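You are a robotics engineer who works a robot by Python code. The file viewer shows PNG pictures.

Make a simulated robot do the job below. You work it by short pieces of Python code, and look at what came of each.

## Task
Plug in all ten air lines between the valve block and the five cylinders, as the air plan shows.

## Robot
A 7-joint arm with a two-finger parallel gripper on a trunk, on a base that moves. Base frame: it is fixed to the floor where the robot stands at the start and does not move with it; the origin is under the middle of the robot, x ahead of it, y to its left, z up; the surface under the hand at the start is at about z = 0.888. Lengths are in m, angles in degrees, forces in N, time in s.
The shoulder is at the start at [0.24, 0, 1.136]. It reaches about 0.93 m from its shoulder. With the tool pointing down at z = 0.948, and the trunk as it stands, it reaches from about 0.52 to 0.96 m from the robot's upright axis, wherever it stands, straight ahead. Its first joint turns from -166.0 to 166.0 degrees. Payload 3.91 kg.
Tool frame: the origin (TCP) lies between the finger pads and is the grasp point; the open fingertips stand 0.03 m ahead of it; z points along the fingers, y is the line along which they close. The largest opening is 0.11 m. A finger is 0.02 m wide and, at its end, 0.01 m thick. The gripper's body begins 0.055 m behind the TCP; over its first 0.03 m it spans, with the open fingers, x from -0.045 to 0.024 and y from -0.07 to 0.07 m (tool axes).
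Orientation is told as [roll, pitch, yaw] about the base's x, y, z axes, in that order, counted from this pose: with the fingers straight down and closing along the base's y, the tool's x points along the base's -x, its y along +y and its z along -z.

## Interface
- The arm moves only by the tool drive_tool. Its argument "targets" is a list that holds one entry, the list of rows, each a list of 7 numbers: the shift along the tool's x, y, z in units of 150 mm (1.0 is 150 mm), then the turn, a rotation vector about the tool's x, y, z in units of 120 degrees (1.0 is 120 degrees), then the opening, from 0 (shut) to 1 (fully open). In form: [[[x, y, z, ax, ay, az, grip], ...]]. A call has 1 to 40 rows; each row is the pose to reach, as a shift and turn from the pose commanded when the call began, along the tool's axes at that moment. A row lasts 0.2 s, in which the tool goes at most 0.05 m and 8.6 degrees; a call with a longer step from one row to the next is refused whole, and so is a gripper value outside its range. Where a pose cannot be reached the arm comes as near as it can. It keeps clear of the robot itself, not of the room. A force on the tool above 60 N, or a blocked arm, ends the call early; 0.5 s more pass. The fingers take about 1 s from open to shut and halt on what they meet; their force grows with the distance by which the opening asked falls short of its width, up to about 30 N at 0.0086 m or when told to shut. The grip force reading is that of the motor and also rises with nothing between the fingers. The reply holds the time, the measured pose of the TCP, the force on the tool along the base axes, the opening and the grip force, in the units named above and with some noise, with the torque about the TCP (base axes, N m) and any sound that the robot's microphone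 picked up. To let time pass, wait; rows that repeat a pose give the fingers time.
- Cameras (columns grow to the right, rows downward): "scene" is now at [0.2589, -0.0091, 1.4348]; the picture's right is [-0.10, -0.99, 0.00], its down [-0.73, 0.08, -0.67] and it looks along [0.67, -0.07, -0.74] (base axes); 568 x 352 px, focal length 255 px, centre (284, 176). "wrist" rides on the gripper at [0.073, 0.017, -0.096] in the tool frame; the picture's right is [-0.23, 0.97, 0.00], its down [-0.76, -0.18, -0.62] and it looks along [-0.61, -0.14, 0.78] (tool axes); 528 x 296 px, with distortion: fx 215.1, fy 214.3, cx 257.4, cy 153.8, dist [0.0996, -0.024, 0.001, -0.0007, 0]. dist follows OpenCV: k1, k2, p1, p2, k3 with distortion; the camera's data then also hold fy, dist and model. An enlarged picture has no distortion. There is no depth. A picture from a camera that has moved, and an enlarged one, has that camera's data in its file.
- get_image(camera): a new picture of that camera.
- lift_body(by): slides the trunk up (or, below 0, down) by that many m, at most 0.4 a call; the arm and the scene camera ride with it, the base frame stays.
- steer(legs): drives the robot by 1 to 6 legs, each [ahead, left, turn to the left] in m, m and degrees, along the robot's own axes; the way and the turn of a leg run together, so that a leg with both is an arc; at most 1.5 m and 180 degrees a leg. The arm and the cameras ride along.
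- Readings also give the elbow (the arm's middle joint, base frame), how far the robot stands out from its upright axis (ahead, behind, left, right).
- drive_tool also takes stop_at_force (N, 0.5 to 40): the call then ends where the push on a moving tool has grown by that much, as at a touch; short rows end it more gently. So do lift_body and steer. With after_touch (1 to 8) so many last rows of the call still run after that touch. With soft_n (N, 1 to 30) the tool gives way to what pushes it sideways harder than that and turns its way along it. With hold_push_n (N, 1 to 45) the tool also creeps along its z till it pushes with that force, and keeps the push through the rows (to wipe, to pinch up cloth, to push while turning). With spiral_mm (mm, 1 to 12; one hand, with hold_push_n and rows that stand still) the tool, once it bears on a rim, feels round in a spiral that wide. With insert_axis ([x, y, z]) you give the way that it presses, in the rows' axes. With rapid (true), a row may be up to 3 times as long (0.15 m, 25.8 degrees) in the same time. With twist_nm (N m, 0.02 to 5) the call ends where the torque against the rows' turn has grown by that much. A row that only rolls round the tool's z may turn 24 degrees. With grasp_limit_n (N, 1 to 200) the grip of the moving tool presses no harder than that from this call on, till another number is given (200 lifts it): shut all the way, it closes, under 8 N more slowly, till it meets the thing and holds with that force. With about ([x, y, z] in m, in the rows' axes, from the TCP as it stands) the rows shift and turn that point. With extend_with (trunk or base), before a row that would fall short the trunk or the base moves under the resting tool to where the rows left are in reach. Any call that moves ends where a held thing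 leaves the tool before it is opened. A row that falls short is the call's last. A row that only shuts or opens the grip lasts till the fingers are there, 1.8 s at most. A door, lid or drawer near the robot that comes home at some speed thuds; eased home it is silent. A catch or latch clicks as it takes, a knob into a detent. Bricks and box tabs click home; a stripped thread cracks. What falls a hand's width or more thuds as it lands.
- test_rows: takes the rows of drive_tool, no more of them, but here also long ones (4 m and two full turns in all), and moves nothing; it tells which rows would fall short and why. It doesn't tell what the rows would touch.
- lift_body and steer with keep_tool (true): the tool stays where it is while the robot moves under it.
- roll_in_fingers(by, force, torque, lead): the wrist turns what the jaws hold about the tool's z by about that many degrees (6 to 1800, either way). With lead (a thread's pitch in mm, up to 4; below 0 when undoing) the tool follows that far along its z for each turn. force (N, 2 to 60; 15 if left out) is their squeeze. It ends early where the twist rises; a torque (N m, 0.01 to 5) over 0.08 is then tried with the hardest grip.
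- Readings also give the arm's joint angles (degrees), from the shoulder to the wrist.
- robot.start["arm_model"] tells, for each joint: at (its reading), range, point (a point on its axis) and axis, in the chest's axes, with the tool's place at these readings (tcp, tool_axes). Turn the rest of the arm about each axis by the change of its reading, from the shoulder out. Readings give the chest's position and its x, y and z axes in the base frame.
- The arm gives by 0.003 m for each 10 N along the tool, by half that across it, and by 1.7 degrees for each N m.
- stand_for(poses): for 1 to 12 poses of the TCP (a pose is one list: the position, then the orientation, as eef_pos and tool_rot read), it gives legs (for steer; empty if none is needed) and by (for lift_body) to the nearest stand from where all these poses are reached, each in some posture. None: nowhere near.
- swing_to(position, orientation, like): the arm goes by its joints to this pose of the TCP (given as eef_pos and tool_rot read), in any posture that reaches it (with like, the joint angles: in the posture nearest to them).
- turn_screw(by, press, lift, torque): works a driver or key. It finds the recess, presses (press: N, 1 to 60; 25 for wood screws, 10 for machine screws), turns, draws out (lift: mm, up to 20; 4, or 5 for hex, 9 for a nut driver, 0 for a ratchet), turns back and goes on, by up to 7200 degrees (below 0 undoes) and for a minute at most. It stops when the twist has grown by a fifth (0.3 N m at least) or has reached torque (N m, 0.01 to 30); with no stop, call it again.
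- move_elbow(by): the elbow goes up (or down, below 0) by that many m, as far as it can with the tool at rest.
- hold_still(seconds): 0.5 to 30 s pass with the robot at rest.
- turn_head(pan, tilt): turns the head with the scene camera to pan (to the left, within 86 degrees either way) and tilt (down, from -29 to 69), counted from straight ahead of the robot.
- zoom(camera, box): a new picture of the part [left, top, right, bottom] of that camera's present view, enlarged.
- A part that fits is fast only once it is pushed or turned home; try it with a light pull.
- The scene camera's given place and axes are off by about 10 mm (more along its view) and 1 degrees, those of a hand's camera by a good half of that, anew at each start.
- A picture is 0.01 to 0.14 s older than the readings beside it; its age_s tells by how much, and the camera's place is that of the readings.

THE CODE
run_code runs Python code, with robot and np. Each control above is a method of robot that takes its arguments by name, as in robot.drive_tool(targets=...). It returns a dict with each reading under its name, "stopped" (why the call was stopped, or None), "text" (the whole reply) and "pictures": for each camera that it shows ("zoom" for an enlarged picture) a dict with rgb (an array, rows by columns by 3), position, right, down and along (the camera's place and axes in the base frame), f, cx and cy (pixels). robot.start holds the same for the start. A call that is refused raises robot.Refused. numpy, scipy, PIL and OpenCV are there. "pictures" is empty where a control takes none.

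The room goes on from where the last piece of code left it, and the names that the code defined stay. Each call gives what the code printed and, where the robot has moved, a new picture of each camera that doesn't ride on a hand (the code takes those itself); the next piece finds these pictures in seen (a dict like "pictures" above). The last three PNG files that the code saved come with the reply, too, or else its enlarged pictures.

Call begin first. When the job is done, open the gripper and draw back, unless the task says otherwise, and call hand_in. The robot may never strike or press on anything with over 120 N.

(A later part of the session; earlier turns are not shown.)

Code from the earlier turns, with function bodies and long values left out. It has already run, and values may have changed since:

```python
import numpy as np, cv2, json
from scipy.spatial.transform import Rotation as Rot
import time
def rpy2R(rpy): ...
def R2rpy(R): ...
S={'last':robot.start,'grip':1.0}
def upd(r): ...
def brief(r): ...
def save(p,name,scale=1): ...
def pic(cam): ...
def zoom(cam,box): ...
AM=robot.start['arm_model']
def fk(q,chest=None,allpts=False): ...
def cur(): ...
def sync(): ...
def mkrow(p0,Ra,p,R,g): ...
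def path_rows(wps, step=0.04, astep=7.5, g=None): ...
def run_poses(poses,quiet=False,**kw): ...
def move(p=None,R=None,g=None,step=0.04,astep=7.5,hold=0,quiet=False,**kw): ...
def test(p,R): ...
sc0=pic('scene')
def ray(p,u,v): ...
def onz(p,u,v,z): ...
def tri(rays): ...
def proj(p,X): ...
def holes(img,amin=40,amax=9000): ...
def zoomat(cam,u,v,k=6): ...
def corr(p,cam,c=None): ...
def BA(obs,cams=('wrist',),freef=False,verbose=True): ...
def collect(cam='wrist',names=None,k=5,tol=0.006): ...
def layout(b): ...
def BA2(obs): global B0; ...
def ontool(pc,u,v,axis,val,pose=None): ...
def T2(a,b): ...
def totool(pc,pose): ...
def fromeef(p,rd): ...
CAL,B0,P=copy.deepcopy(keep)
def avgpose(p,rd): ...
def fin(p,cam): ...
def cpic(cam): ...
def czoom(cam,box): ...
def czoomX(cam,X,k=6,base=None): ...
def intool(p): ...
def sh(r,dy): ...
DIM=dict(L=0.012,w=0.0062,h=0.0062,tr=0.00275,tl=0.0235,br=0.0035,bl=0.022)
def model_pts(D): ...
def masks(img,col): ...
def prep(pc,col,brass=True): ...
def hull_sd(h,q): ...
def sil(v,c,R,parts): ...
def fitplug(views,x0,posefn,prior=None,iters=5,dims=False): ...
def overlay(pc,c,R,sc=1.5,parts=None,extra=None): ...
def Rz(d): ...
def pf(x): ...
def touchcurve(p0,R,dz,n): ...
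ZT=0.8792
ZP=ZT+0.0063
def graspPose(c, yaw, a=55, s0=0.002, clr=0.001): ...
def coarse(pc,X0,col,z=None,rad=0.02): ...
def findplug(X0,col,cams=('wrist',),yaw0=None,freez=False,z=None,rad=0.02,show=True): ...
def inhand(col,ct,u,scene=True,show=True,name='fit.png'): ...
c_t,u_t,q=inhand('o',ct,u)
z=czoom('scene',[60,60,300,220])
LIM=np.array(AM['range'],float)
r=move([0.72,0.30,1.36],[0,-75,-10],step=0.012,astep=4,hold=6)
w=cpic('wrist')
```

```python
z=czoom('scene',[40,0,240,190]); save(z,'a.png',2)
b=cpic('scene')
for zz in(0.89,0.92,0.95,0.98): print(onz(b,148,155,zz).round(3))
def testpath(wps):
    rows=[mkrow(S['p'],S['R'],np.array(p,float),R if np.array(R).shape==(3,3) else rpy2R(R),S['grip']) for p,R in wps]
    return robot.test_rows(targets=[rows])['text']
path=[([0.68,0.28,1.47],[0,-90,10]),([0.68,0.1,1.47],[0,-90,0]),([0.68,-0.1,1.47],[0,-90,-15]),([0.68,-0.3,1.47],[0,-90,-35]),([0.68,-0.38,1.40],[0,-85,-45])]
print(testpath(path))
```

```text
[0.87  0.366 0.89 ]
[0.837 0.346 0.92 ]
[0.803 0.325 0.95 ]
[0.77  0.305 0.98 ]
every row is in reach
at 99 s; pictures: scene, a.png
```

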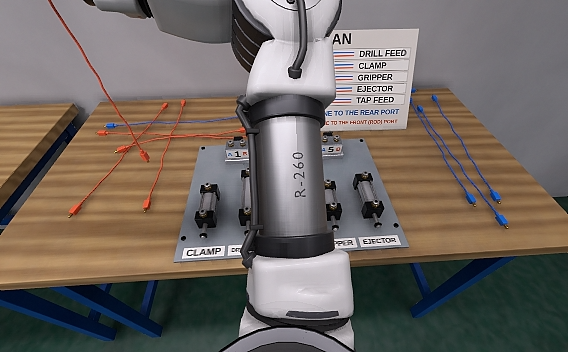

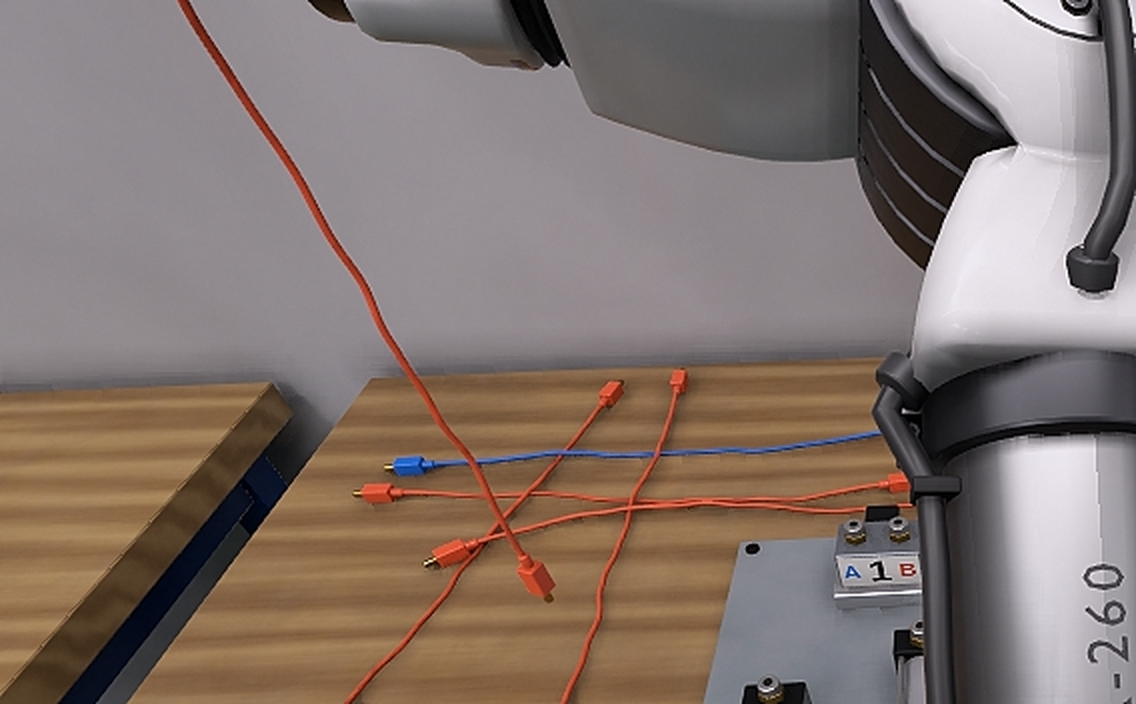

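```python
AX=np.array(AM['axis']);AX/=np.linalg.norm(AX,axis=1)[:,None];PT=np.array(AM['point']);Q0=np.array(AM['at']);TA=np.array(AM['tool_axes']).T
U_,_,V_=np.linalg.svd(TA);TA=U_@V_
def skew(a): return np.array([[0,-a[2],a[1]],[a[2],0,-a[0]],[-a[1],a[0],0]])
KS=[skew(a) for a in AX];K2=[k@k for k in KS]
def fkj(q,ch):
    c,hd=ch; R=np.array([[np.cos(hd),-np.sin(hd),0],[np.sin(hd),np.cos(hd),0],[0,0,1]]); t=np.array(c,float); pts=np.zeros((7,3));ax=np.zeros((7,3))
    for i in range(7):
        pts[i]=R@PT[i]+t; ax[i]=R@AX[i]; th=np.radians(q[i]-Q0[i]); Ri=np.eye(3)+np.sin(th)*KS[i]+(1-np.cos(th))*K2[i]
        t=t+R@(PT[i]-Ri@PT[i]); R=R@Ri
    p=R@np.array(AM['tcp'])+t
    return p,R@TA,pts,np.vstack([np.cross(ax,p-pts).T,ax.T])
def chest(dx=0,dy=0,dz=0):
    return np.array(S['last']['chest position'])+[dx,dy,dz],np.radians(S['last']['robot x, y, heading'][2])
def rotlog(R):
    a=np.arccos(np.clip((np.trace(R)-1)/2,-1,1))
    if a>3.0: return Rot.from_matrix(R).as_rotvec()
    v=np.array([R[2,1]-R[1,2],R[0,2]-R[2,0],R[1,0]-R[0,1]])/2
    return v if a<1e-6 else v*a/np.sin(a)
def ik(p,R,q,ch,n=60):
    q=np.array(q,float)
    for _ in range(n):
        p1,R1,pts,J=fkj(q,ch); e=np.r_[p-p1,0.3*rotlog(R@R1.T)]; J=J.copy(); J[3:]*=0.3
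        if np.linalg.norm(e)<3e-4: return q,True
        for _2 in range(2):
            dq=np.degrees(J.T@np.linalg.solve(J@J.T+1e-4*np.eye(6),e))
            bad=((q<=LIM[:,0]+1e-6)&(dq<0))|((q>=LIM[:,1]-1e-6)&(dq>0))
            if not bad.any(): break
            J[:,bad]=0
        q=np.clip(q+dq*min(1,25/np.abs(dq).max()),LIM[:,0],LIM[:,1])
    return q,False
rng=np.random.default_rng(0)
def allik(p,R,ch,n=40):
    if np.array(R).shape==(3,): R=rpy2R(R)
    out=[]
    for i in range(n):
        q=rng.uniform(LIM[:,0]*0.8,LIM[:,1]*0.8); q[1]=rng.uniform(70,124); q[3]=rng.uniform(40,130); q[0]=rng.uniform(-110,110)
        q,ok=ik(np.array(p,float),R,q,ch)
        if ok: out.append((q,fkj(q,ch)[2][3],np.minimum(q-LIM[:,0],LIM[:,1]-q).min()))
    return out
def showik(p,R,ch=None,n=40):
    o=allik(p,R,ch or chest(),n); groups={}
    for q,e,m in o: groups.setdefault((q[2]>0,q[5]>0),[]).append((q,e,m))
    for k,v in groups.items():
        b=max(v,key=lambda t:t[2]); h=max(v,key=lambda t:t[1][2])
        print('  ',k,len(v),'best',b[0].round(),'elb',b[1].round(2),'margin',round(b[2]),'| top elb',h[1].round(2))
    if not o: print('   none')
b=corr(sc0,'scene')
for n,(u,v) in dict(cardL=(282,132),cardR=(406,129),edgeL=(5,289),edgeR=(560,249),farR=(449,88),farL=(115,101),rightedge=(520,161),leftedge=(50,169)).items(): print(n,onz(b,u,v,ZT).round(3))
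for n,(u,v) in dict(bl=(174,262),br=(409,246),tl=(199,146),tr=(363,140)).items(): print(n,onz(b,u,v,0.886).round(3))
for zz in (1.10,1.15,1.2): print(onz(b,280,31,zz).round(3),onz(b,420,28,zz).round(3))
t0=time.time()
for yaw in (0,30,60,90):
    for dx in (0,-0.1):
        R=rpy2R([0,-35,yaw]); print('c2f yaw',yaw,'dx',dx); showik(P['c2f']+[0,0,0.012]-R@c_t,R,chest(dx))
print(time.time()-t0)
```

```text
cardL [ 0.955 -0.053  0.879]
cardR [ 0.93  -0.477  0.879]
edgeL [0.497 0.563 0.879]
edgeR [ 0.474 -0.647  0.879]
farR [ 1.175 -0.763  0.879]
farL [1.212 0.584 0.879]
rightedge [ 0.748 -0.755  0.879]
leftedge [0.849 0.648 0.879]
bl [0.521 0.221 0.886]
br [ 0.509 -0.305  0.886]
tl [0.902 0.217 0.886]
tr [ 0.88  -0.31   0.886]
[ 1.235 -0.072  1.1  ] [ 1.21  -0.566  1.1  ]
[ 1.087 -0.062  1.15 ] [ 1.065 -0.479  1.15 ]
[ 0.939 -0.051  1.2  ] [ 0.921 -0.393  1.2  ]
c2f yaw 0 dx 0
   none
c2f yaw 0 dx -0.1
   (np.False_, np.True_) 3 best [  58.   97.  -92.  137. -122.   78.  -96.] elb [ 0.36 -0.29  1.18] margin 10 | top elb [ 0.35 -0.23  1.33]
   (np.True_, np.True_) 9 best [-78.  96.  92. 137. 119.  67. 114.] elb [0.25 0.34 1.18] margin 10 | top elb [0.26 0.28 1.33]
   (np.True_, np.False_) 9 best [-76. 112.  98. 137. -63. -54. -75.] elb [0.25 0.32 1.27] margin 10 | top elb [0.26 0.29 1.33]
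   (np.False_, np.False_) 9 best [ 59.  88. -89. 137.  55. -85.  79.] elb [ 0.36 -0.29  1.13] margin 10 | top elb [ 0.36 -0.29  1.16]
c2f yaw 30 dx 0
   none
c2f yaw 30 dx -0.1
   (np.False_, np.False_) 8 best [ 66.  63. -77. 134.  60. -87.  28.] elb [ 0.3  -0.28  0.98] margin 13 | top elb [ 0.3  -0.26  1.33]
   (np.True_, np.False_) 7 best [-65.  90.  89. 134. -56. -96. -97.] elb [0.32 0.31 1.14] margin 13 | top elb [0.32 0.25 1.32]
   (np.True_, np.True_) 9 best [-65.  84.  87. 134. 127. 100.  86.] elb [0.33 0.31 1.1 ] margin 13 | top elb [0.32 0.25 1.33]
   (np.False_, np.True_) 9 best [  68.  106.  -96.  134. -108.   47. -133.] elb [ 0.3  -0.31  1.23] margin 13 | top elb [ 0.3  -0.26  1.33]
c2f yaw 60 dx 0
   (np.False_, np.True_) 4 best [  80.  121. -102.  142.  -70.   24.  169.] elb [ 0.33 -0.3   1.32] margin 3 | top elb [ 0.33 -0.29  1.33]
   (np.True_, np.False_) 8 best [ -58.  103.   94.  142.  -74. -105. -142.] elb [0.45 0.28 1.22] margin 5 | top elb [0.45 0.24 1.31]
   (np.False_, np.False_) 11 best [ 76.  50. -72. 142.  78. -96.  -5.] elb [ 0.34 -0.26  0.91] margin 5 | top elb [ 0.33 -0.3   1.32]
   (np.True_, np.True_) 5 best [-58. 109.  96. 142. 104. 100.  37.] elb [0.45 0.27 1.25] margin 5 | top elb [0.44 0.23 1.33]
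c2f yaw 60 dx -0.1
   (np.False_, np.True_) 13 best [  68.  116. -105.  124.  -62.   30.  160.] elb [ 0.3  -0.29  1.29] margin 8 | top elb [ 0.3  -0.27  1.32]
   (np.False_, np.False_) 8 best [ 69.  70. -78. 124.  85. -76.  -9.] elb [ 0.3  -0.31  1.02] margin 23 | top elb [ 0.3  -0.3   1.27]
   (np.True_, np.False_) 4 best [ -52.  103.   97.  124.  -71. -100. -131.] elb [0.38 0.26 1.21] margin 15 | top elb [0.38 0.21 1.32]
   (np.True_, np.True_) 2 best [-49. 117. 105. 124. 101.  86.  46.] elb [0.38 0.22 1.29] margin 7 | top elb [0.38 0.22 1.29]
c2f yaw 90 dx 0
   (np.True_, np.True_) 9 best [-50. 112. 100. 129.  88. 103.  15.] elb [0.48 0.24 1.26] margin 12 | top elb [0.48 0.22 1.3 ]
   (np.False_, np.True_) 10 best [ 75.  73. -81. 129. -77.  80. 142.] elb [ 0.36 -0.33  1.03] margin 18 | top elb [ 0.37 -0.28  1.33]
   (np.False_, np.False_) 10 best [ 77.  93. -91. 129. 116. -61. -45.] elb [ 0.36 -0.34  1.16] margin 18 | top elb [ 0.36 -0.34  1.16]
   (np.True_, np.False_) 4 best [ -48.  119.  105.  129.  -96.  -96. -165.] elb [0.48 0.22 1.3 ] margin 5 | top elb [0.48 0.22 1.3 ]
c2f yaw 90 dx -0.1
   (np.False_, np.False_) 13 best [ 64.  79. -81. 109. 107. -77. -46.] elb [ 0.33 -0.3   1.07] margin 38 | top elb [ 0.33 -0.28  1.26]
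   (np.False_, np.True_) 9 best [ 62.  71. -75. 109. -79.  85. 136.] elb [ 0.33 -0.29  1.03] margin 30 | top elb [ 0.34 -0.25  1.31]
   (np.True_, np.True_) 6 best [-40. 118. 111. 109.  85.  94.  27.] elb [0.41 0.18 1.29] margin 6 | top elb [0.41 0.16 1.32]
   (np.True_, np.False_) 3 best [ -42.  109.  104.  109.  -88. -103. -153.] elb [0.42 0.21 1.25] margin 12 | top elb [0.42 0.21 1.25]
3.6887247562408447
at 99 s; pictures: none, as the robot has not moved
```

```python
def steer(legs,**kw):
    r=upd(robot.steer(legs=legs,**kw)); sync(); brief(r); print(r['robot x, y, heading'],r['chest position']); return r
r=steer([[-0.10,0,0]])
path=[([0.56,0.41,1.35],[0,-75,0]),([0.57,0.39,1.26],[0,-65,0]),([0.58,0.30,1.16],[0,-50,5]),([0.58,0.17,1.08],[0,-40,10]),([0.59,0.055,1.03],[0,-35,20])]
print(testpath(path))
r=move(*path[0],step=0.012,astep=3,hold=6)
r=move(*path[1],step=0.012,astep=3,hold=3)
z=czoom('scene',[0,60,300,260]); save(z,'a.png',2)
```

```text
t 101.1 pos [0.6195, 0.2999, 1.3591] rot [1.0, -75.1, -10.8] F [-0.6, 0.3, -0.5] T [-0.02, 0.06, 0.0] open 0.0118 gf 30.7 stop None
[-0.0998, 0.0001, 0.0] [0.0405, -0.0001, 1.1362]
every row is in reach
t 104.7 pos [0.5594, 0.4095, 1.3513] rot [0.5, -74.9, -0.7] F [0.5, 0.0, -0.1] T [0.0, 0.02, 0.02] open 0.0118 gf 29.9 stop None
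t 107.0 pos [0.5693, 0.3897, 1.2604] rot [0.2, -64.9, 0.0] F [-0.1, 0.3, -0.9] T [0.03, 0.02, 0.01] open 0.0118 gf 30.3 stop None
at 107 s; pictures: scene, a.png
```

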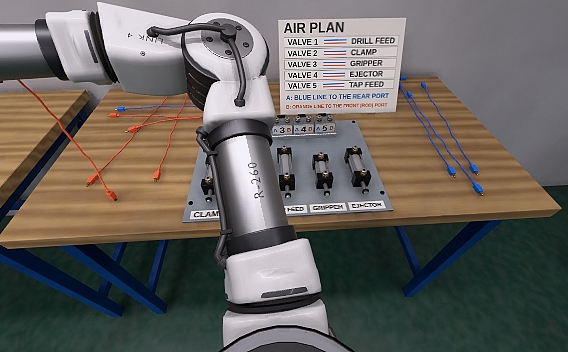

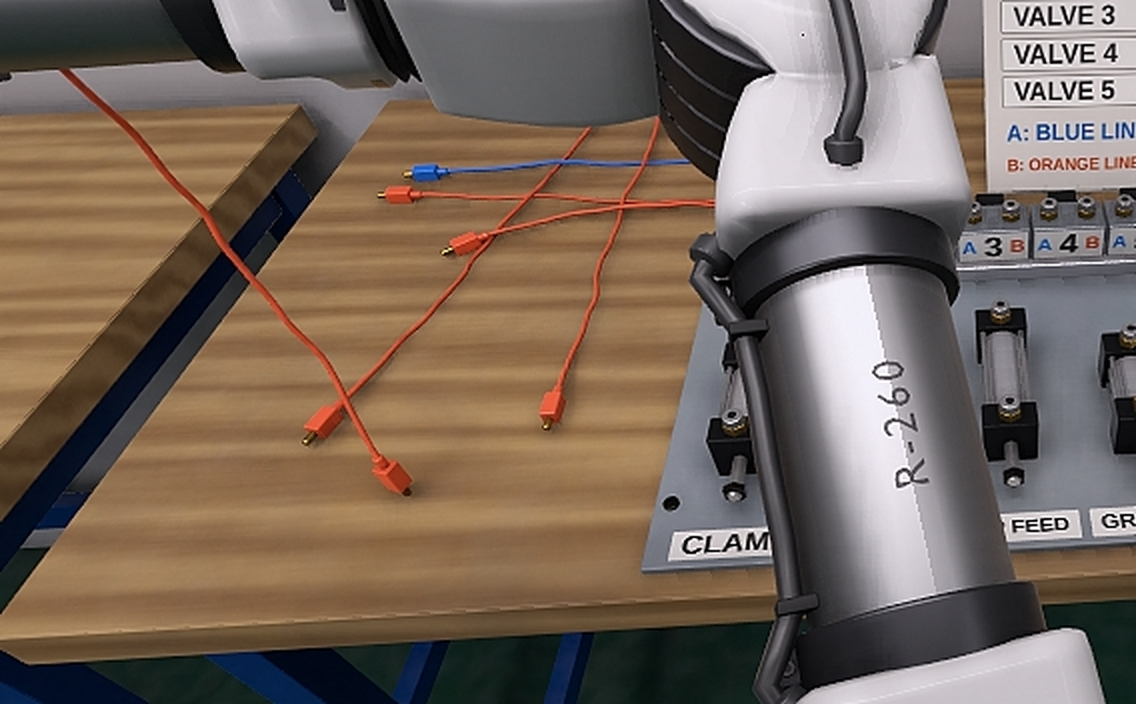

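```python
r=move([0.58,0.29,1.20],[0,-52,5],step=0.015,astep=3)
r=move([0.58,0.17,1.10],[0,-42,10],step=0.015,astep=3)
r=move([0.59,0.055,1.04],[0,-35,20],step=0.015,astep=3,hold=3); print(r['joint angles'],r['elbow'])
z=czoom('scene',[40,60,340,260]); save(z,'a.png',2)
w=cpic('wrist'); save(w,'w.png',2)
```

```text
t 109.2 pos [0.5803, 0.2893, 1.1994] rot [0.2, -52.0, 4.8] F [-0.7, -0.1, 0.1] T [0.0, 0.02, -0.01] open 0.0118 gf 29.9 stop None
t 111.8 pos [0.5797, 0.1727, 1.1008] rot [-0.2, -42.1, 10.0] F [0.1, 0.7, -0.9] T [-0.01, -0.01, -0.01] open 0.0118 gf 30.2 stop None
t 114.3 pos [0.5882, 0.0544, 1.0414] rot [-0.1, -34.9, 19.7] F [0.4, -0.2, -0.2] T [0.02, 0.01, 0.01] open 0.0118 gf 30.0 stop None
[63.3, 87.8, -75.5, 133.8, -108.6, 79.7, -128.9] [0.3301, -0.304, 1.1329]
at 114 s; pictures: scene, a.png, w.png
```

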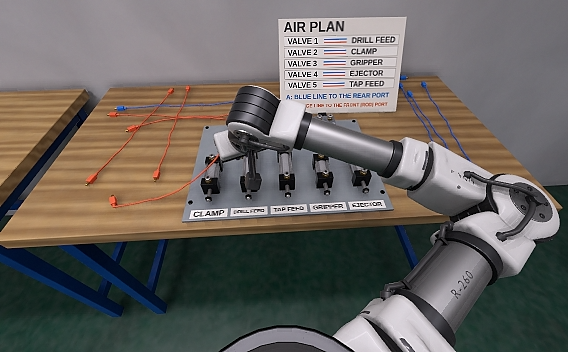

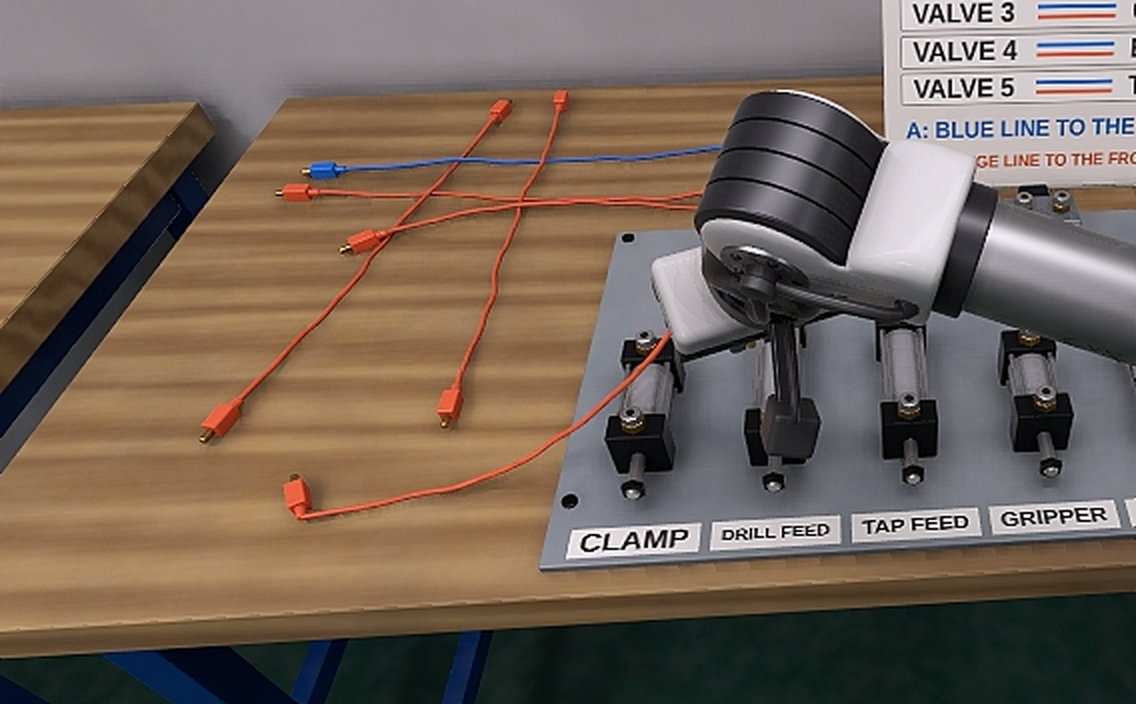

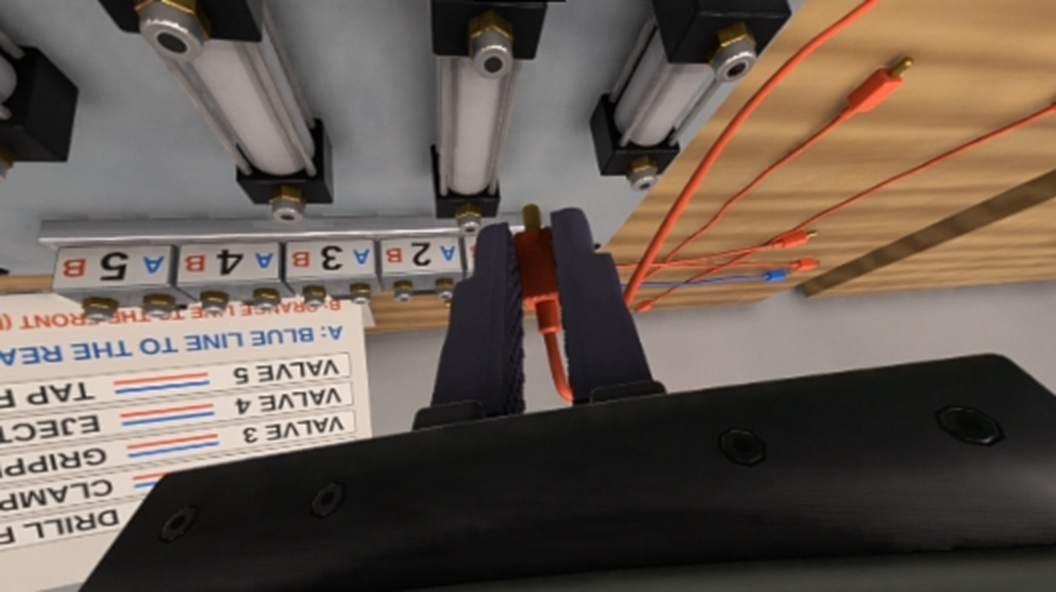

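```python
H={}
def insR(yaw,u_t):
    a=np.degrees(np.arctan2(u_t[0],u_t[2])); R=rpy2R([0,-a,yaw]); d=R@u_t
    ax=np.cross(d,[0,0,-1.]); return Rot.from_rotvec(ax).as_matrix()@R
def insPose(X,h,yaw):
    R=insR(yaw,H['u']); return np.array(X)+[0,0,h]-R@(H['c']+DIM['tl']*H['u']),R
def seeport(X,show=True,name='port.png'):
    p_,R_=cur(); b=cpic('wrist'); tip=p_+R_@(H['c']+DIM['tl']*H['u'])
    z=czoomX('wrist',(np.array(X)+tip)/2 if np.linalg.norm(tip-X)<0.02 else X,4,b); zt=intool(z)
    zw=dict(zt); zw['position']=p_+R_@zt['position']
    for k in('right','down','along'): zw[k]=R_@zt[k]
    hs=holes(z['rgb'],30); best=None
    for h in hs:
        Y=onz(zw,*h['c'],X[2]); e=np.linalg.norm(Y-X)
        if e<0.007 and(best is None or e<best[0]): best=(e,Y,h)
    if show: save(overlay(zt,H['c'],np.c_[H['u'],[0,1,0],np.cross(H['u'],[0,1,0])],1.6,extra=[R_.T@(X-p_),R_.T@(np.r_[tip[:2],X[2]]-p_)]),name)
    v=X-zw['position']; el=np.degrees(np.arctan2(-v[2],np.hypot(*v[:2]))); v[2]=0; v/=np.linalg.norm(v); l=np.array([-v[1],v[0],0])
    print('tip-port (along,lat,up) mm',np.round(np.array([(tip-X)@v,(tip-X)@l,(tip-X)[2]])*1000,1),'elev',round(el))
    if best is None: print('hole not seen'); return None
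    d=best[1]-X; print('seen-port (along,lat) mm',round(d@v*1000,1),round(d@l*1000,1),'axes',best[2]['ax'].round(1))
    return dict(Y=best[1],v=v,l=l,tip=tip,d=d)
c2_,u2_,q=inhand('o',c_t,u_t,scene=False)
H.update(c=c_t,u=u_t)
seeport(P['c2f'],name='a.png')
p,R=insPose(P['c2f'],0.005,20); r=move(p,R,step=0.015,hold=3)
o=seeport(P['c2f'])
```

```text
inhand d [-1.4 -0.1  2.   0.7  1.6  0.5] (0.056, 0.99, 113)
tip-port (along,lat,up) mm [ 3.   4.2 57.1] elev 46
seen-port (along,lat) mm -1.7 -1.2 axes [14.7 17.7]
t 115.8 pos [0.5852, 0.0518, 0.9889] rot [0.0, -34.9, 19.7] F [0.7, -0.2, 0.1] T [0.02, -0.02, 0.01] open 0.0118 gf 29.9 stop None
tip-port (along,lat,up) mm [-0.5  2.5  4.6] elev 31
seen-port (along,lat) mm -0.5 0.8 axes [10.1 19.3]
at 116 s; pictures: scene, fit.png, a.png, port.png
```

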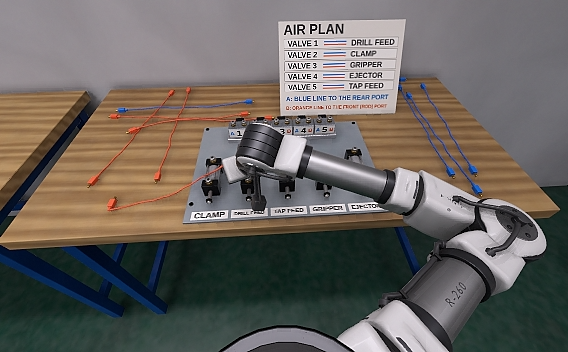

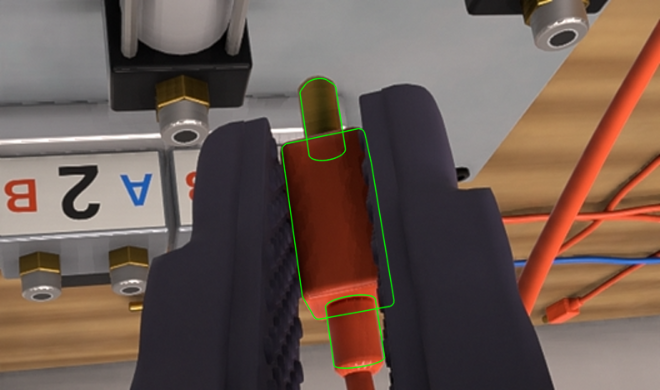

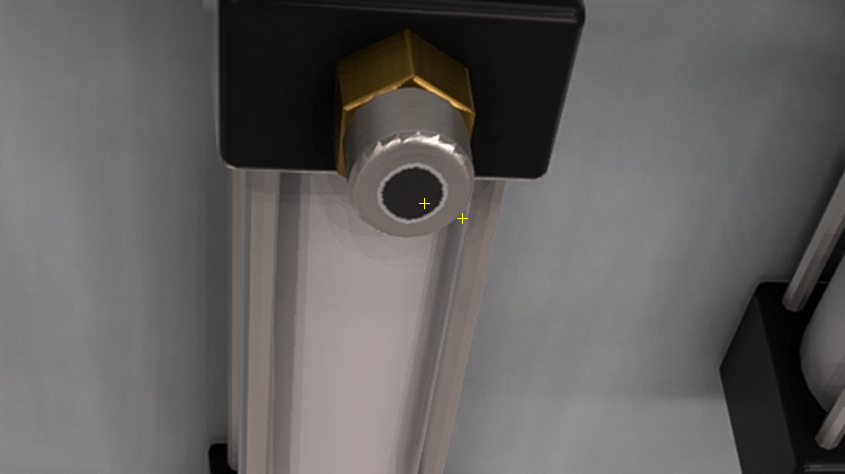

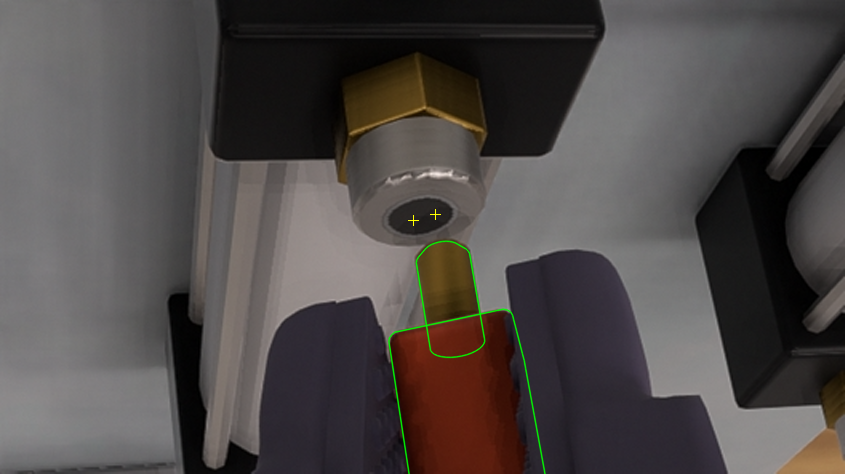

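```python
def rel(d,**kw):
    return move(S['p']+np.array(d),S['R'],**kw)
def align(X,yaw,h=0.004,n=4,show=True):
    for i in range(n):
        sync(); o=seeport(X,show=show)
        tgt=np.array(X,float)
        if o: tgt=tgt+o['l']*(o['d']@o['l'])+o['v']*(o['d']@o['v'])*0.6
        p,R=insPose(tgt,h,yaw); e=p-S['p']; ea=np.degrees(np.linalg.norm(rotlog(R@S['R'].T)))
        p_,R_=cur(); et=tgt+[0,0,h]-(p_+R_@(H['c']+DIM['tl']*H['u']))
        print('  err mm',(et*1000).round(1),'ang',round(ea,2))
        if np.hypot(*et[:2])<0.0007 and ea<0.8 and abs(et[2])<0.0015: return True
        if i<n-1:
            if ea<0.5: rel(et,step=0.01,hold=3,quiet=True)
            else: move(p,R,step=0.01,hold=3,quiet=True)
    return False
def tipz():
    p_,R_=cur(); return (p_+R_@(H['c']+DIM['tl']*H['u']))
def extra(r): return [l for l in r['text'].split('\n') if l.split(':')[0] not in ('time','eef_pos','tool_rot','force','torque','opening','gripper_force','joint angles','elbow','trunk travel left (down, up)','robot x, y, heading','stands out','chest position','chest axes','head pan, tilt') and not l.startswith('joints allow')]
X=P['c2f']
print(align(X,20))
for i in range(9):
    r=rel([0,0,-0.002],hold=2,quiet=True); print(((tipz()-X)*1000).round(1),r['force'],r['torque'],extra(r))
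    if r['force'][2]>7: break
seeport(X)
```

```text
tip-port (along,lat,up) mm [-0.5  2.5  4.6] elev 31
seen-port (along,lat) mm -0.5 0.8 axes [10.2 19.4]
  err mm [ 0.6 -1.5 -0.6] ang 0.5
tip-port (along,lat,up) mm [ 0.9 -1.1  4.2] elev 31
seen-port (along,lat) mm -0.5 -0.5 axes [10.2 19.2]
  err mm [-1.3  0.3 -0.2] ang 0.56
tip-port (along,lat,up) mm [-2.1 -0.2  4.4] elev 31
seen-port (along,lat) mm -2.0 -0.1 axes [10.2 19.3]
  err mm [ 0.9  0.4 -0.4] ang 0.33
tip-port (along,lat,up) mm [-0.6  0.9  5.4] elev 32
seen-port (along,lat) mm -0.1 0.4 axes [10.5 19.3]
  err mm [ 0.6 -0.3 -1.4] ang 0.33
True
[-0.8  0.3  2.3] [0.4, -1.0, 0.1] [-0.01, 0.0, 0.04] ['mean force: [0.24, -0.46, -0.11]']
[ 0.2  0.6 -0.3] [-0.5, -0.8, -0.2] [0.02, 0.03, 0.03] ['mean force: [0.29, -0.14, 0.14]']
[ 1.7  0.5 -2. ] [1.3, 0.3, 0.2] [0.02, -0.06, 0.04] ['mean force: [0.63, 0.47, 0.36]']
[ 0.8 -0.1 -3.1] [2.9, 0.7, 3.6] [0.06, -0.14, -0.02] ['mean force: [2.71, 0.95, 2.57]']
[ 1.1 -0.4 -3.2] [2.5, 1.2, 4.7] [0.03, -0.19, -0.02] ['mean force: [2.95, 0.04, 4.3]']
[ 1.6  0.4 -5.3] [3.3, 0.3, 5.7] [0.05, -0.18, 0.01] ['mean force: [3.52, 0.74, 4.88]']
[ 1.6  0.4 -5.7] [3.0, 0.7, 7.9] [0.06, -0.27, -0.02] ['mean force: [2.71, 0.02, 6.38]']
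tip-port (along,lat,up) mm [ 1.6 -0.1 -5.7] elev 28
hole not seen
at 123 s; pictures: scene, port.png
```

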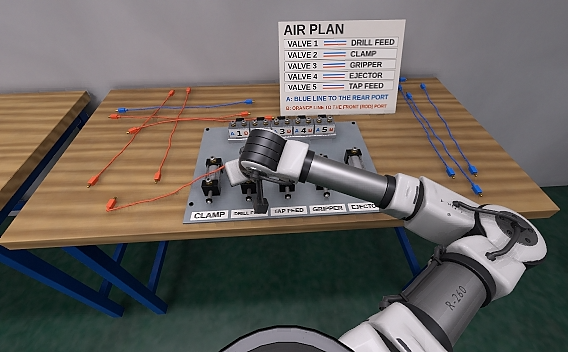

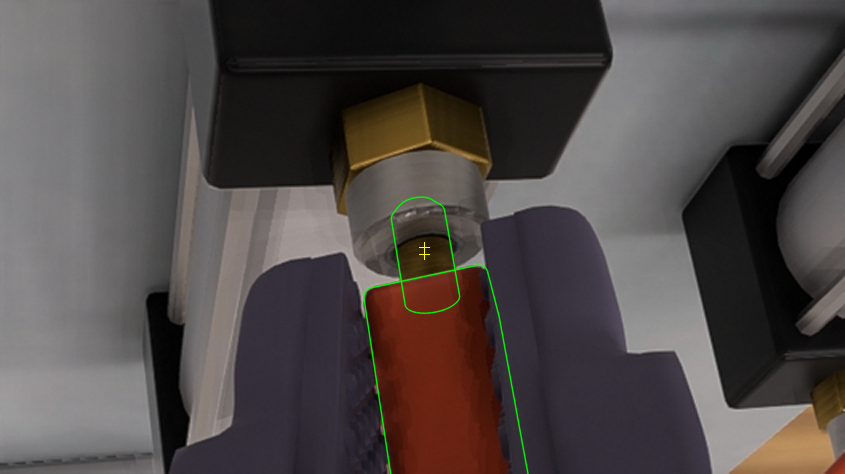

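```python
for i in range(10):
    F=np.array(S['last'].get('mean force',S['last']['force']))
    lat=np.clip(np.r_[F[:2],0]*0.00012,-0.0005,0.0005)
    r=rel(lat+[0,0,-0.0015],hold=2,quiet=True); print(((tipz()-X)*1000).round(1),r['force'],r['torque'],extra(r))
    if r['force'][2]>20: break
seeport(X)
```

```text
[ 0.5  1.8 -6.6] [4.3, 0.1, 7.8] [0.07, -0.27, 0.02] ['mean force: [3.14, 0.64, 8.26]']
[ 0.5  1.9 -7. ] [2.0, 0.5, 10.1] [0.11, -0.24, 0.02] ['mean force: [1.39, 0.5, 10.06]']
[ 0.6  0.8 -7.6] [2.2, -0.2, 11.3] [0.08, -0.26, 0.01] ['mean force: [0.85, 0.54, 11.91]']
[ 1.9 -0.3 -9.5] [-0.2, 1.0, 8.5] [0.12, -0.25, 0.02] ['mean force: [0.86, 0.54, 8.84]', 'heard: snap']
[  1.1  -1.4 -11.9] [0.7, 0.3, 9.8] [0.07, -0.2, 0.01] ['mean force: [0.34, 0.45, 10.11]']
[  1.1  -1.3 -11.9] [1.4, 0.3, 12.2] [0.08, -0.28, -0.01] ['mean force: [1.45, 0.81, 12.49]']
[  1.   -1.2 -12. ] [0.9, 0.8, 14.4] [0.09, -0.32, -0.01] ['mean force: [0.88, 1.08, 15.29]']
[  1.1  -1.3 -11.9] [1.5, -0.8, 19.6] [0.02, -0.35, -0.01] ['mean force: [1.49, -0.3, 18.27]']
[  1.1  -1.3 -12. ] [-1.5, 0.5, 22.7] [0.1, -0.32, -0.02] ['mean force: [-0.18, 0.12, 21.5]']
tip-port (along,lat,up) mm [  0.7  -1.5 -12. ] elev 25
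hole not seen
at 130 s; pictures: scene, port.png
```

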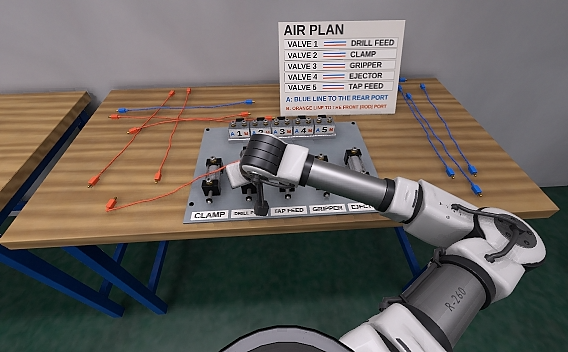

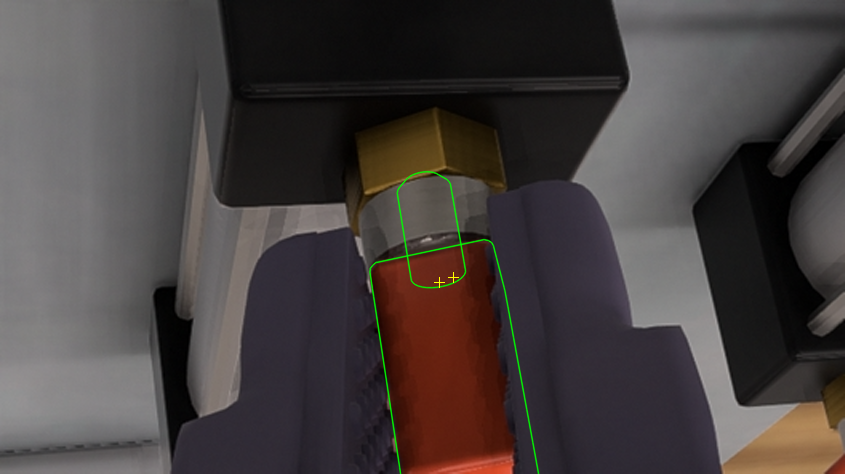

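```python
def MF(r=None):
    r=r or S['last']; return np.array(r.get('mean force',r['force']))
for i in range(14):
    f=MF()[2]; r=rel([0,0,0.003 if f>9 else 0.001],hold=2,quiet=True); print(((tipz()-X)*1000).round(1),MF(),extra(r)[1:])
    if MF()[2]<-3 or (tipz()-X)[2]>-0.0095: break
```

```text
[  1.   -1.3 -11.9] [-1.07  1.01 15.34] []
[  1.   -1.3 -11.9] [-1.73  0.79 10.04] []
[  1.   -1.3 -12. ] [-1.46  0.05  3.41] []
[  0.9  -1.3 -12. ] [-1.28  0.41  1.13] []
[  0.9  -1.3 -11.9] [-0.58  0.35  0.02] []
[  1.   -1.4 -11.9] [-1.1  -0.1  -3.28] []
at 134 s; pictures: scene
```

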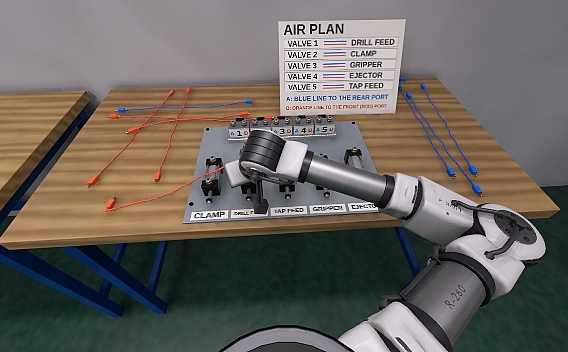

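```python
r=rel([0,0,-0.0012],hold=1,quiet=True)
r=move(g=0.2,hold=2)
sync(); back=-S['R'][:,2].copy(); back[2]=0; back/=np.linalg.norm(back)
r=rel(back*0.03+[0,0,0.02],step=0.006,stop_at_force=6)
r=rel(back*0.03+[0,0,0.04],step=0.015,hold=2)
w=cpic('wrist'); save(w,'w.png',2)
r=move([0.56,-0.22,1.10],[0,-15,-30],hold=2); print(r['joint angles'],r['elbow'])
z=czoom('scene',[80,100,300,230]); save(z,'a.png',2)
```

```text
t 135.6 pos [0.5876, 0.0477, 0.9725] rot [0.7, -34.7, 19.7] F [0.9, 0.7, -0.6] T [0.0, -0.01, 0.01] open 0.0217 gf 0.1 stop None
t 137.5 pos [0.5608, 0.0382, 0.9926] rot [0.7, -34.7, 19.7] F [-0.5, 0.0, 0.1] T [0.03, 0.01, 0.02] open 0.0217 gf 0.0 stop None
t 138.7 pos [0.5328, 0.0274, 1.0329] rot [0.7, -34.7, 19.7] F [-0.4, 0.0, 0.2] T [0.01, -0.03, 0.01] open 0.0217 gf 0.0 stop None
t 141.0 pos [0.562, -0.2202, 1.1004] rot [0.4, -14.8, -29.9] F [-0.2, -0.2, -0.3] T [0.02, 0.02, 0.0] open 0.0217 gf 0.0 stop None
[84.7, 95.6, -70.3, 114.4, -89.4, 98.0, -120.2] [0.2069, -0.3514, 1.196]
at 141 s; pictures: scene, w.png, a.png
```

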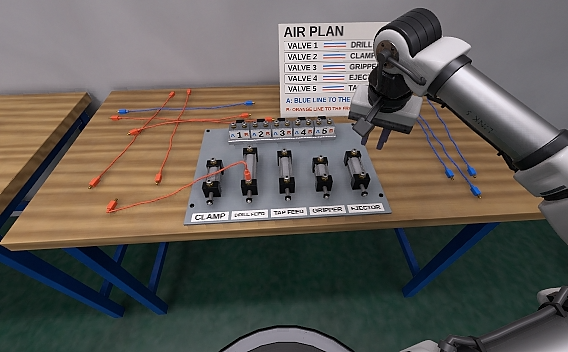

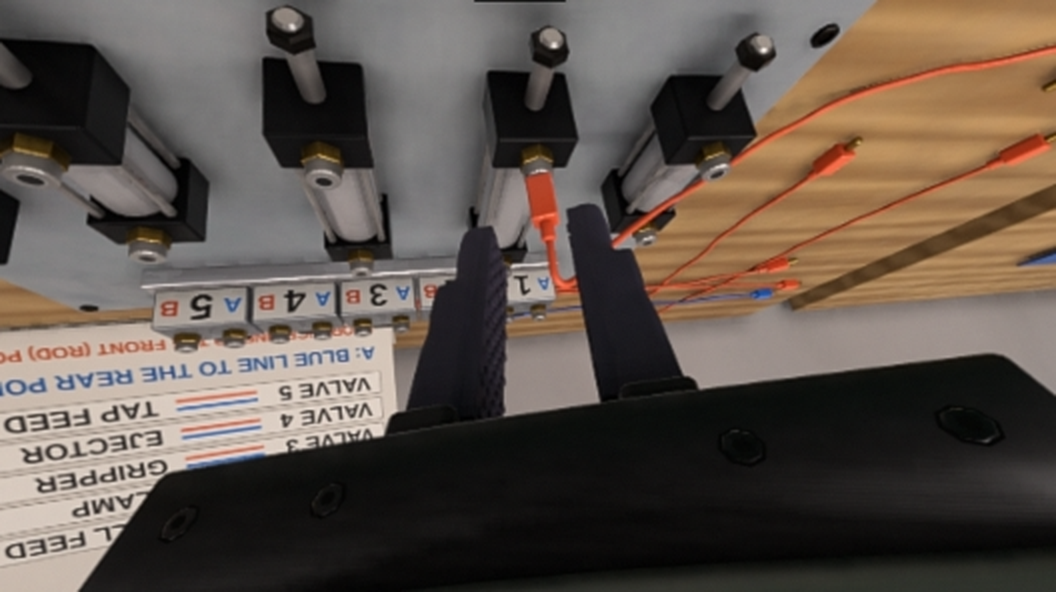

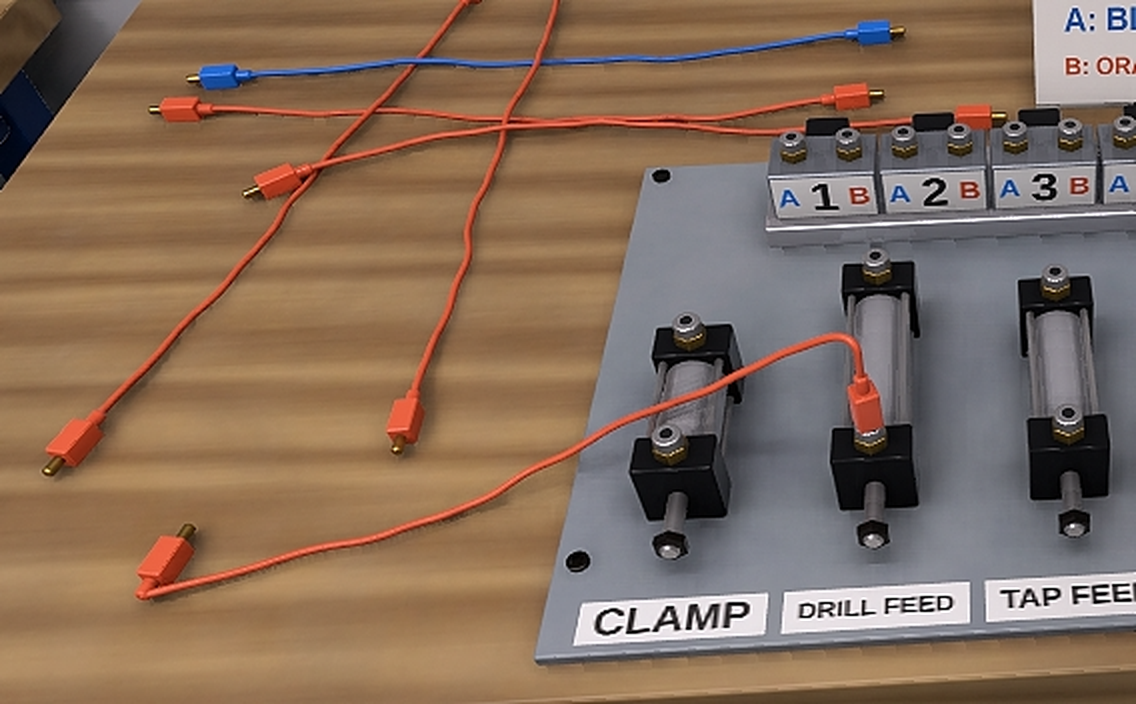

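```python
b=cpic('scene')
BL={}
for n,(u,v) in dict(b1=(476,191),b2=(449,173),b3=(471,172)).items():
    X0=onz(b,u,v,ZP); c,yaw,_=findplug(X0,'b',('scene',),rad=0.025); BL[n]=(c,yaw)
for n in ('b1','b2'):
  for dy in (0,-0.3,-0.5,-0.7):
    p,R,_,_=graspPose(*BL[n]); print(n,dy); showik(p,R,chest(0,dy),30)
z=czoom('scene',[370,60,568,230]); save(z,'a.png',2)
```

```text
plug [ 555.5 -559.7  885.   177.2    0.1   -0.2] (0.051, 0.91, 219)
plug [ 624.  -522.   884.9  353.8   -0.3    1. ] (0.101, 0.87, 214)
plug [ 625.9 -590.8  884.9  350.8   -0.1    0.9] (0.085, 0.88, 209)
b1 0
   none
b1 -0.3
   (np.True_, np.True_) 8 best [  3.  97. 130.  55.  21. 104. 139.] elb [ 0.5  -0.34  1.17] margin 11 | top elb [ 0.5  -0.34  1.17]
   (np.True_, np.False_) 6 best [   1.   95.  125.   55. -154. -106.  -43.] elb [ 0.5  -0.34  1.16] margin 9 | top elb [ 0.5  -0.36  1.18]
   (np.False_, np.False_) 2 best [  43.  100. -137.   55.  129. -115.    0.] elb [ 0.42 -0.53  1.18] margin 0 | top elb [ 0.43 -0.51  1.2 ]
b1 -0.5
   (np.False_, np.True_) 7 best [  33.  105. -135.   74.  -35.  105. -157.] elb [ 0.45 -0.67  1.22] margin 10 | top elb [ 0.46 -0.64  1.24]
   (np.False_, np.False_) 2 best [  34.  104. -133.   74.  144. -106.   24.] elb [ 0.45 -0.67  1.21] margin 9 | top elb [ 0.45 -0.67  1.21]
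   (np.True_, np.False_) 7 best [ -26.   96.  119.   74. -139. -108.  -38.] elb [ 0.48 -0.37  1.17] margin 7 | top elb [ 0.48 -0.37  1.17]
   (np.True_, np.True_) 3 best [-22. 102. 129.  74.  33. 104. 148.] elb [ 0.48 -0.39  1.2 ] margin 11 | top elb [ 0.48 -0.39  1.2 ]
b1 -0.7
   (np.True_, np.False_) 3 best [ -36.  105.  138.   71. -138. -108.  -11.] elb [ 0.44 -0.51  1.22] margin 7 | top elb [ 0.44 -0.52  1.22]
   (np.False_, np.True_) 9 best [  16.  101. -128.   71.  -27.  101. -140.] elb [ 0.49 -0.77  1.19] margin 14 | top elb [ 0.49 -0.77  1.19]
   (np.True_, np.True_) 4 best [-37. 104. 134.  71.  44. 109. 167.] elb [ 0.44 -0.5   1.21] margin 5 | top elb [ 0.44 -0.51  1.22]
   (np.False_, np.False_) 6 best [  18.   97. -121.   71.  147. -103.   44.] elb [ 0.49 -0.78  1.17] margin 12 | top elb [ 0.49 -0.78  1.17]
b2 0
   (np.False_, np.True_) 8 best [  98.   61.  -73.   79. -100.   48.  -26.] elb [ 0.13 -0.32  0.98] margin 63 | top elb [ 0.19 -0.35  1.24]
   (np.True_, np.False_) 10 best [ 51.  39.  12.  79.  36. -83. 130.] elb [ 0.29 -0.2   0.89] margin 32 | top elb [ 0.42 -0.21  1.23]
   (np.True_, np.True_) 5 best [  23.   94.  114.   79.  138.   79. -111.] elb [ 0.46 -0.17  1.16] margin 26 | top elb [ 0.46 -0.17  1.16]
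   (np.False_, np.False_) 2 best [100.  71. -86.  79.  90. -38. 155.] elb [ 0.12 -0.34  1.03] margin 17 | top elb [ 0.17 -0.35  1.22]
b2 -0.3
   (np.False_, np.False_) 6 best [  96.   88. -111.  127.   22.  -40. -109.] elb [ 0.13 -0.66  1.13] margin 20 | top elb [ 0.19 -0.64  1.25]
   (np.False_, np.True_) 5 best [ 103.   68. -101.  127. -149.   50.   43.] elb [ 0.1  -0.63  1.01] margin 15 | top elb [ 0.13 -0.66  1.12]
   (np.True_, np.False_) 7 best [-28.  88. 111. 127. -21. -85.  75.] elb [ 0.47 -0.16  1.13] margin 20 | top elb [ 0.47 -0.25  1.28]
   (np.True_, np.True_) 7 best [ -27.   93.  113.  127.  157.   83. -109.] elb [ 0.48 -0.17  1.15] margin 7 | top elb [ 0.48 -0.17  1.15]
b2 -0.5
   (np.False_, np.False_) 12 best [  88.   29.  -99.  138.    2.  -82. -146.] elb [ 0.18 -0.67  0.83] margin 9 | top elb [ 0.37 -0.75  1.28]
   (np.True_, np.False_) 7 best [-80.  50. 103. 138. -13. -73. 133.] elb [ 0.22 -0.24  0.91] margin 9 | top elb [ 0.39 -0.3   1.32]
b2 -0.7
   (np.True_, np.True_) 6 best [-90.  13.  61. 128. 144.  81.  18.] elb [ 0.17 -0.6   0.8 ] margin 19 | top elb [ 0.14 -0.34  1.14]
   (np.True_, np.False_) 10 best [-92.  98. 116. 128. -17. -27. 101.] elb [ 0.16 -0.34  1.18] margin 19 | top elb [ 0.19 -0.35  1.23]
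   (np.False_, np.False_) 4 best [  37.   27.  -81.  128.  -18.  -98. -130.] elb [ 0.29 -0.77  0.83] margin 17 | top elb [ 0.45 -0.7   1.33]
   (np.False_, np.True_) 6 best [  17.  112. -126.  128. -144.   81.  135.] elb [ 0.48 -0.77  1.26] margin 12 | top elb [ 0.47 -0.73  1.3 ]
at 141 s; pictures: fit.png, a.png
```

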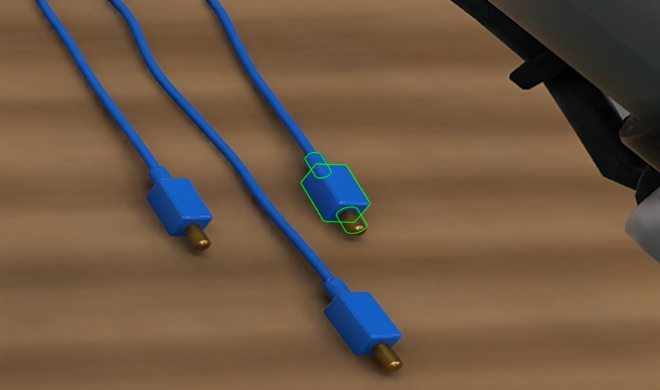

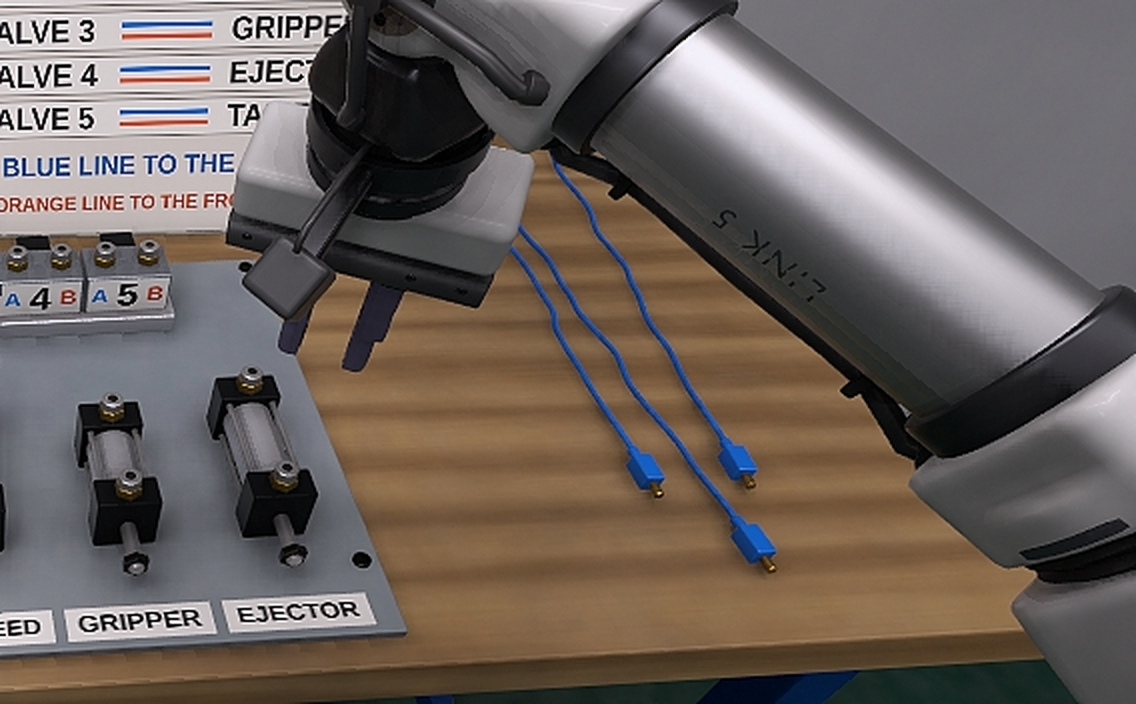

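```python
def findplug(X0,col,cams=('wrist',),yaw0=None,freez=False,z=None,rad=0.02,show=True,name='fit.png'):
    X0=np.array([X0[0],X0[1],ZP if z is None else z]); pcs=[]
    for cam in cams:
        b=cpic(cam); d=(X0-b['position'])@b['along']
        k=float(np.clip(d*(296 if cam=='wrist' else 352)/b['f']/0.075,1.5,6)); pcs.append(czoomX(cam,X0,k,b))
    c,yaw=coarse(pcs[0],X0,col,X0[2],rad)
    vs=[prep(p,col) for p in pcs]
    pf=lambda x:(x[:3]/1000,Rot.from_euler('xyz',[x[4],x[5],x[3]],degrees=True).as_matrix())
    pri=lambda x:np.array([(x[2]-X0[2]*1000)*(0.02 if freez else 0.1),x[4]*(0.01 if freez else 0.1),x[5]*(0.01 if freez else 0.1)]).repeat(30)
    fits=[fitplug(vs,np.r_[c*1000,y,0,0],pf,pri) for y in ([yaw,yaw+180] if yaw0 is None else [yaw0])]
    x,q=max(fits,key=lambda f:f[1][1]-f[1][0])
    x[3]=(x[3]+180)%360-180
    c,R=pf(x); print('plug',x.round(1),q)
    if show: save(np.hstack([cv2.resize(overlay(p,c,R,1.5),(660,390)) for p in pcs]),name)
    return c,x[3],R
r=move([0.45,-0.42,1.15],[0,0,-100],hold=1); print(r['joint angles'])
save(cpic('wrist'),'a.png',2)
r=move([0.45,-0.42,1.15],[0,10,-190],hold=1); print(r['joint angles'])
save(cpic('wrist'),'b.png',2)
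r=move([0.50,-0.25,1.15],[0,10,-190],hold=1); print(r['joint angles'])
save(cpic('wrist'),'c.png',2)
```

```text
t 143.6 pos [0.4523, -0.42, 1.148] rot [0.1, 0.4, -99.4] F [0.0, 0.2, 0.0] T [-0.02, -0.02, 0.0] open 0.0217 gf 0.2 stop None
[100.4, 106.5, -75.7, 88.8, -73.0, 103.8, -87.8]
t 146.6 pos [0.4528, -0.4192, 1.1497] rot [0.0, 10.0, 170.4] F [0.0, 0.5, 1.0] T [0.01, -0.02, -0.01] open 0.0217 gf 0.1 stop None
[107.1, 110.1, -77.8, 94.8, -68.9, 89.8, 1.3]
t 148.1 pos [0.5018, -0.2498, 1.1486] rot [0.0, 10.0, 170.3] F [-0.1, 0.4, -0.8] T [-0.02, 0.01, 0.03] open 0.0217 gf 0.0 stop None
[98.1, 108.8, -70.1, 113.1, -69.6, 91.1, 29.8]
at 148 s; pictures: scene, a.png, b.png, c.png
```

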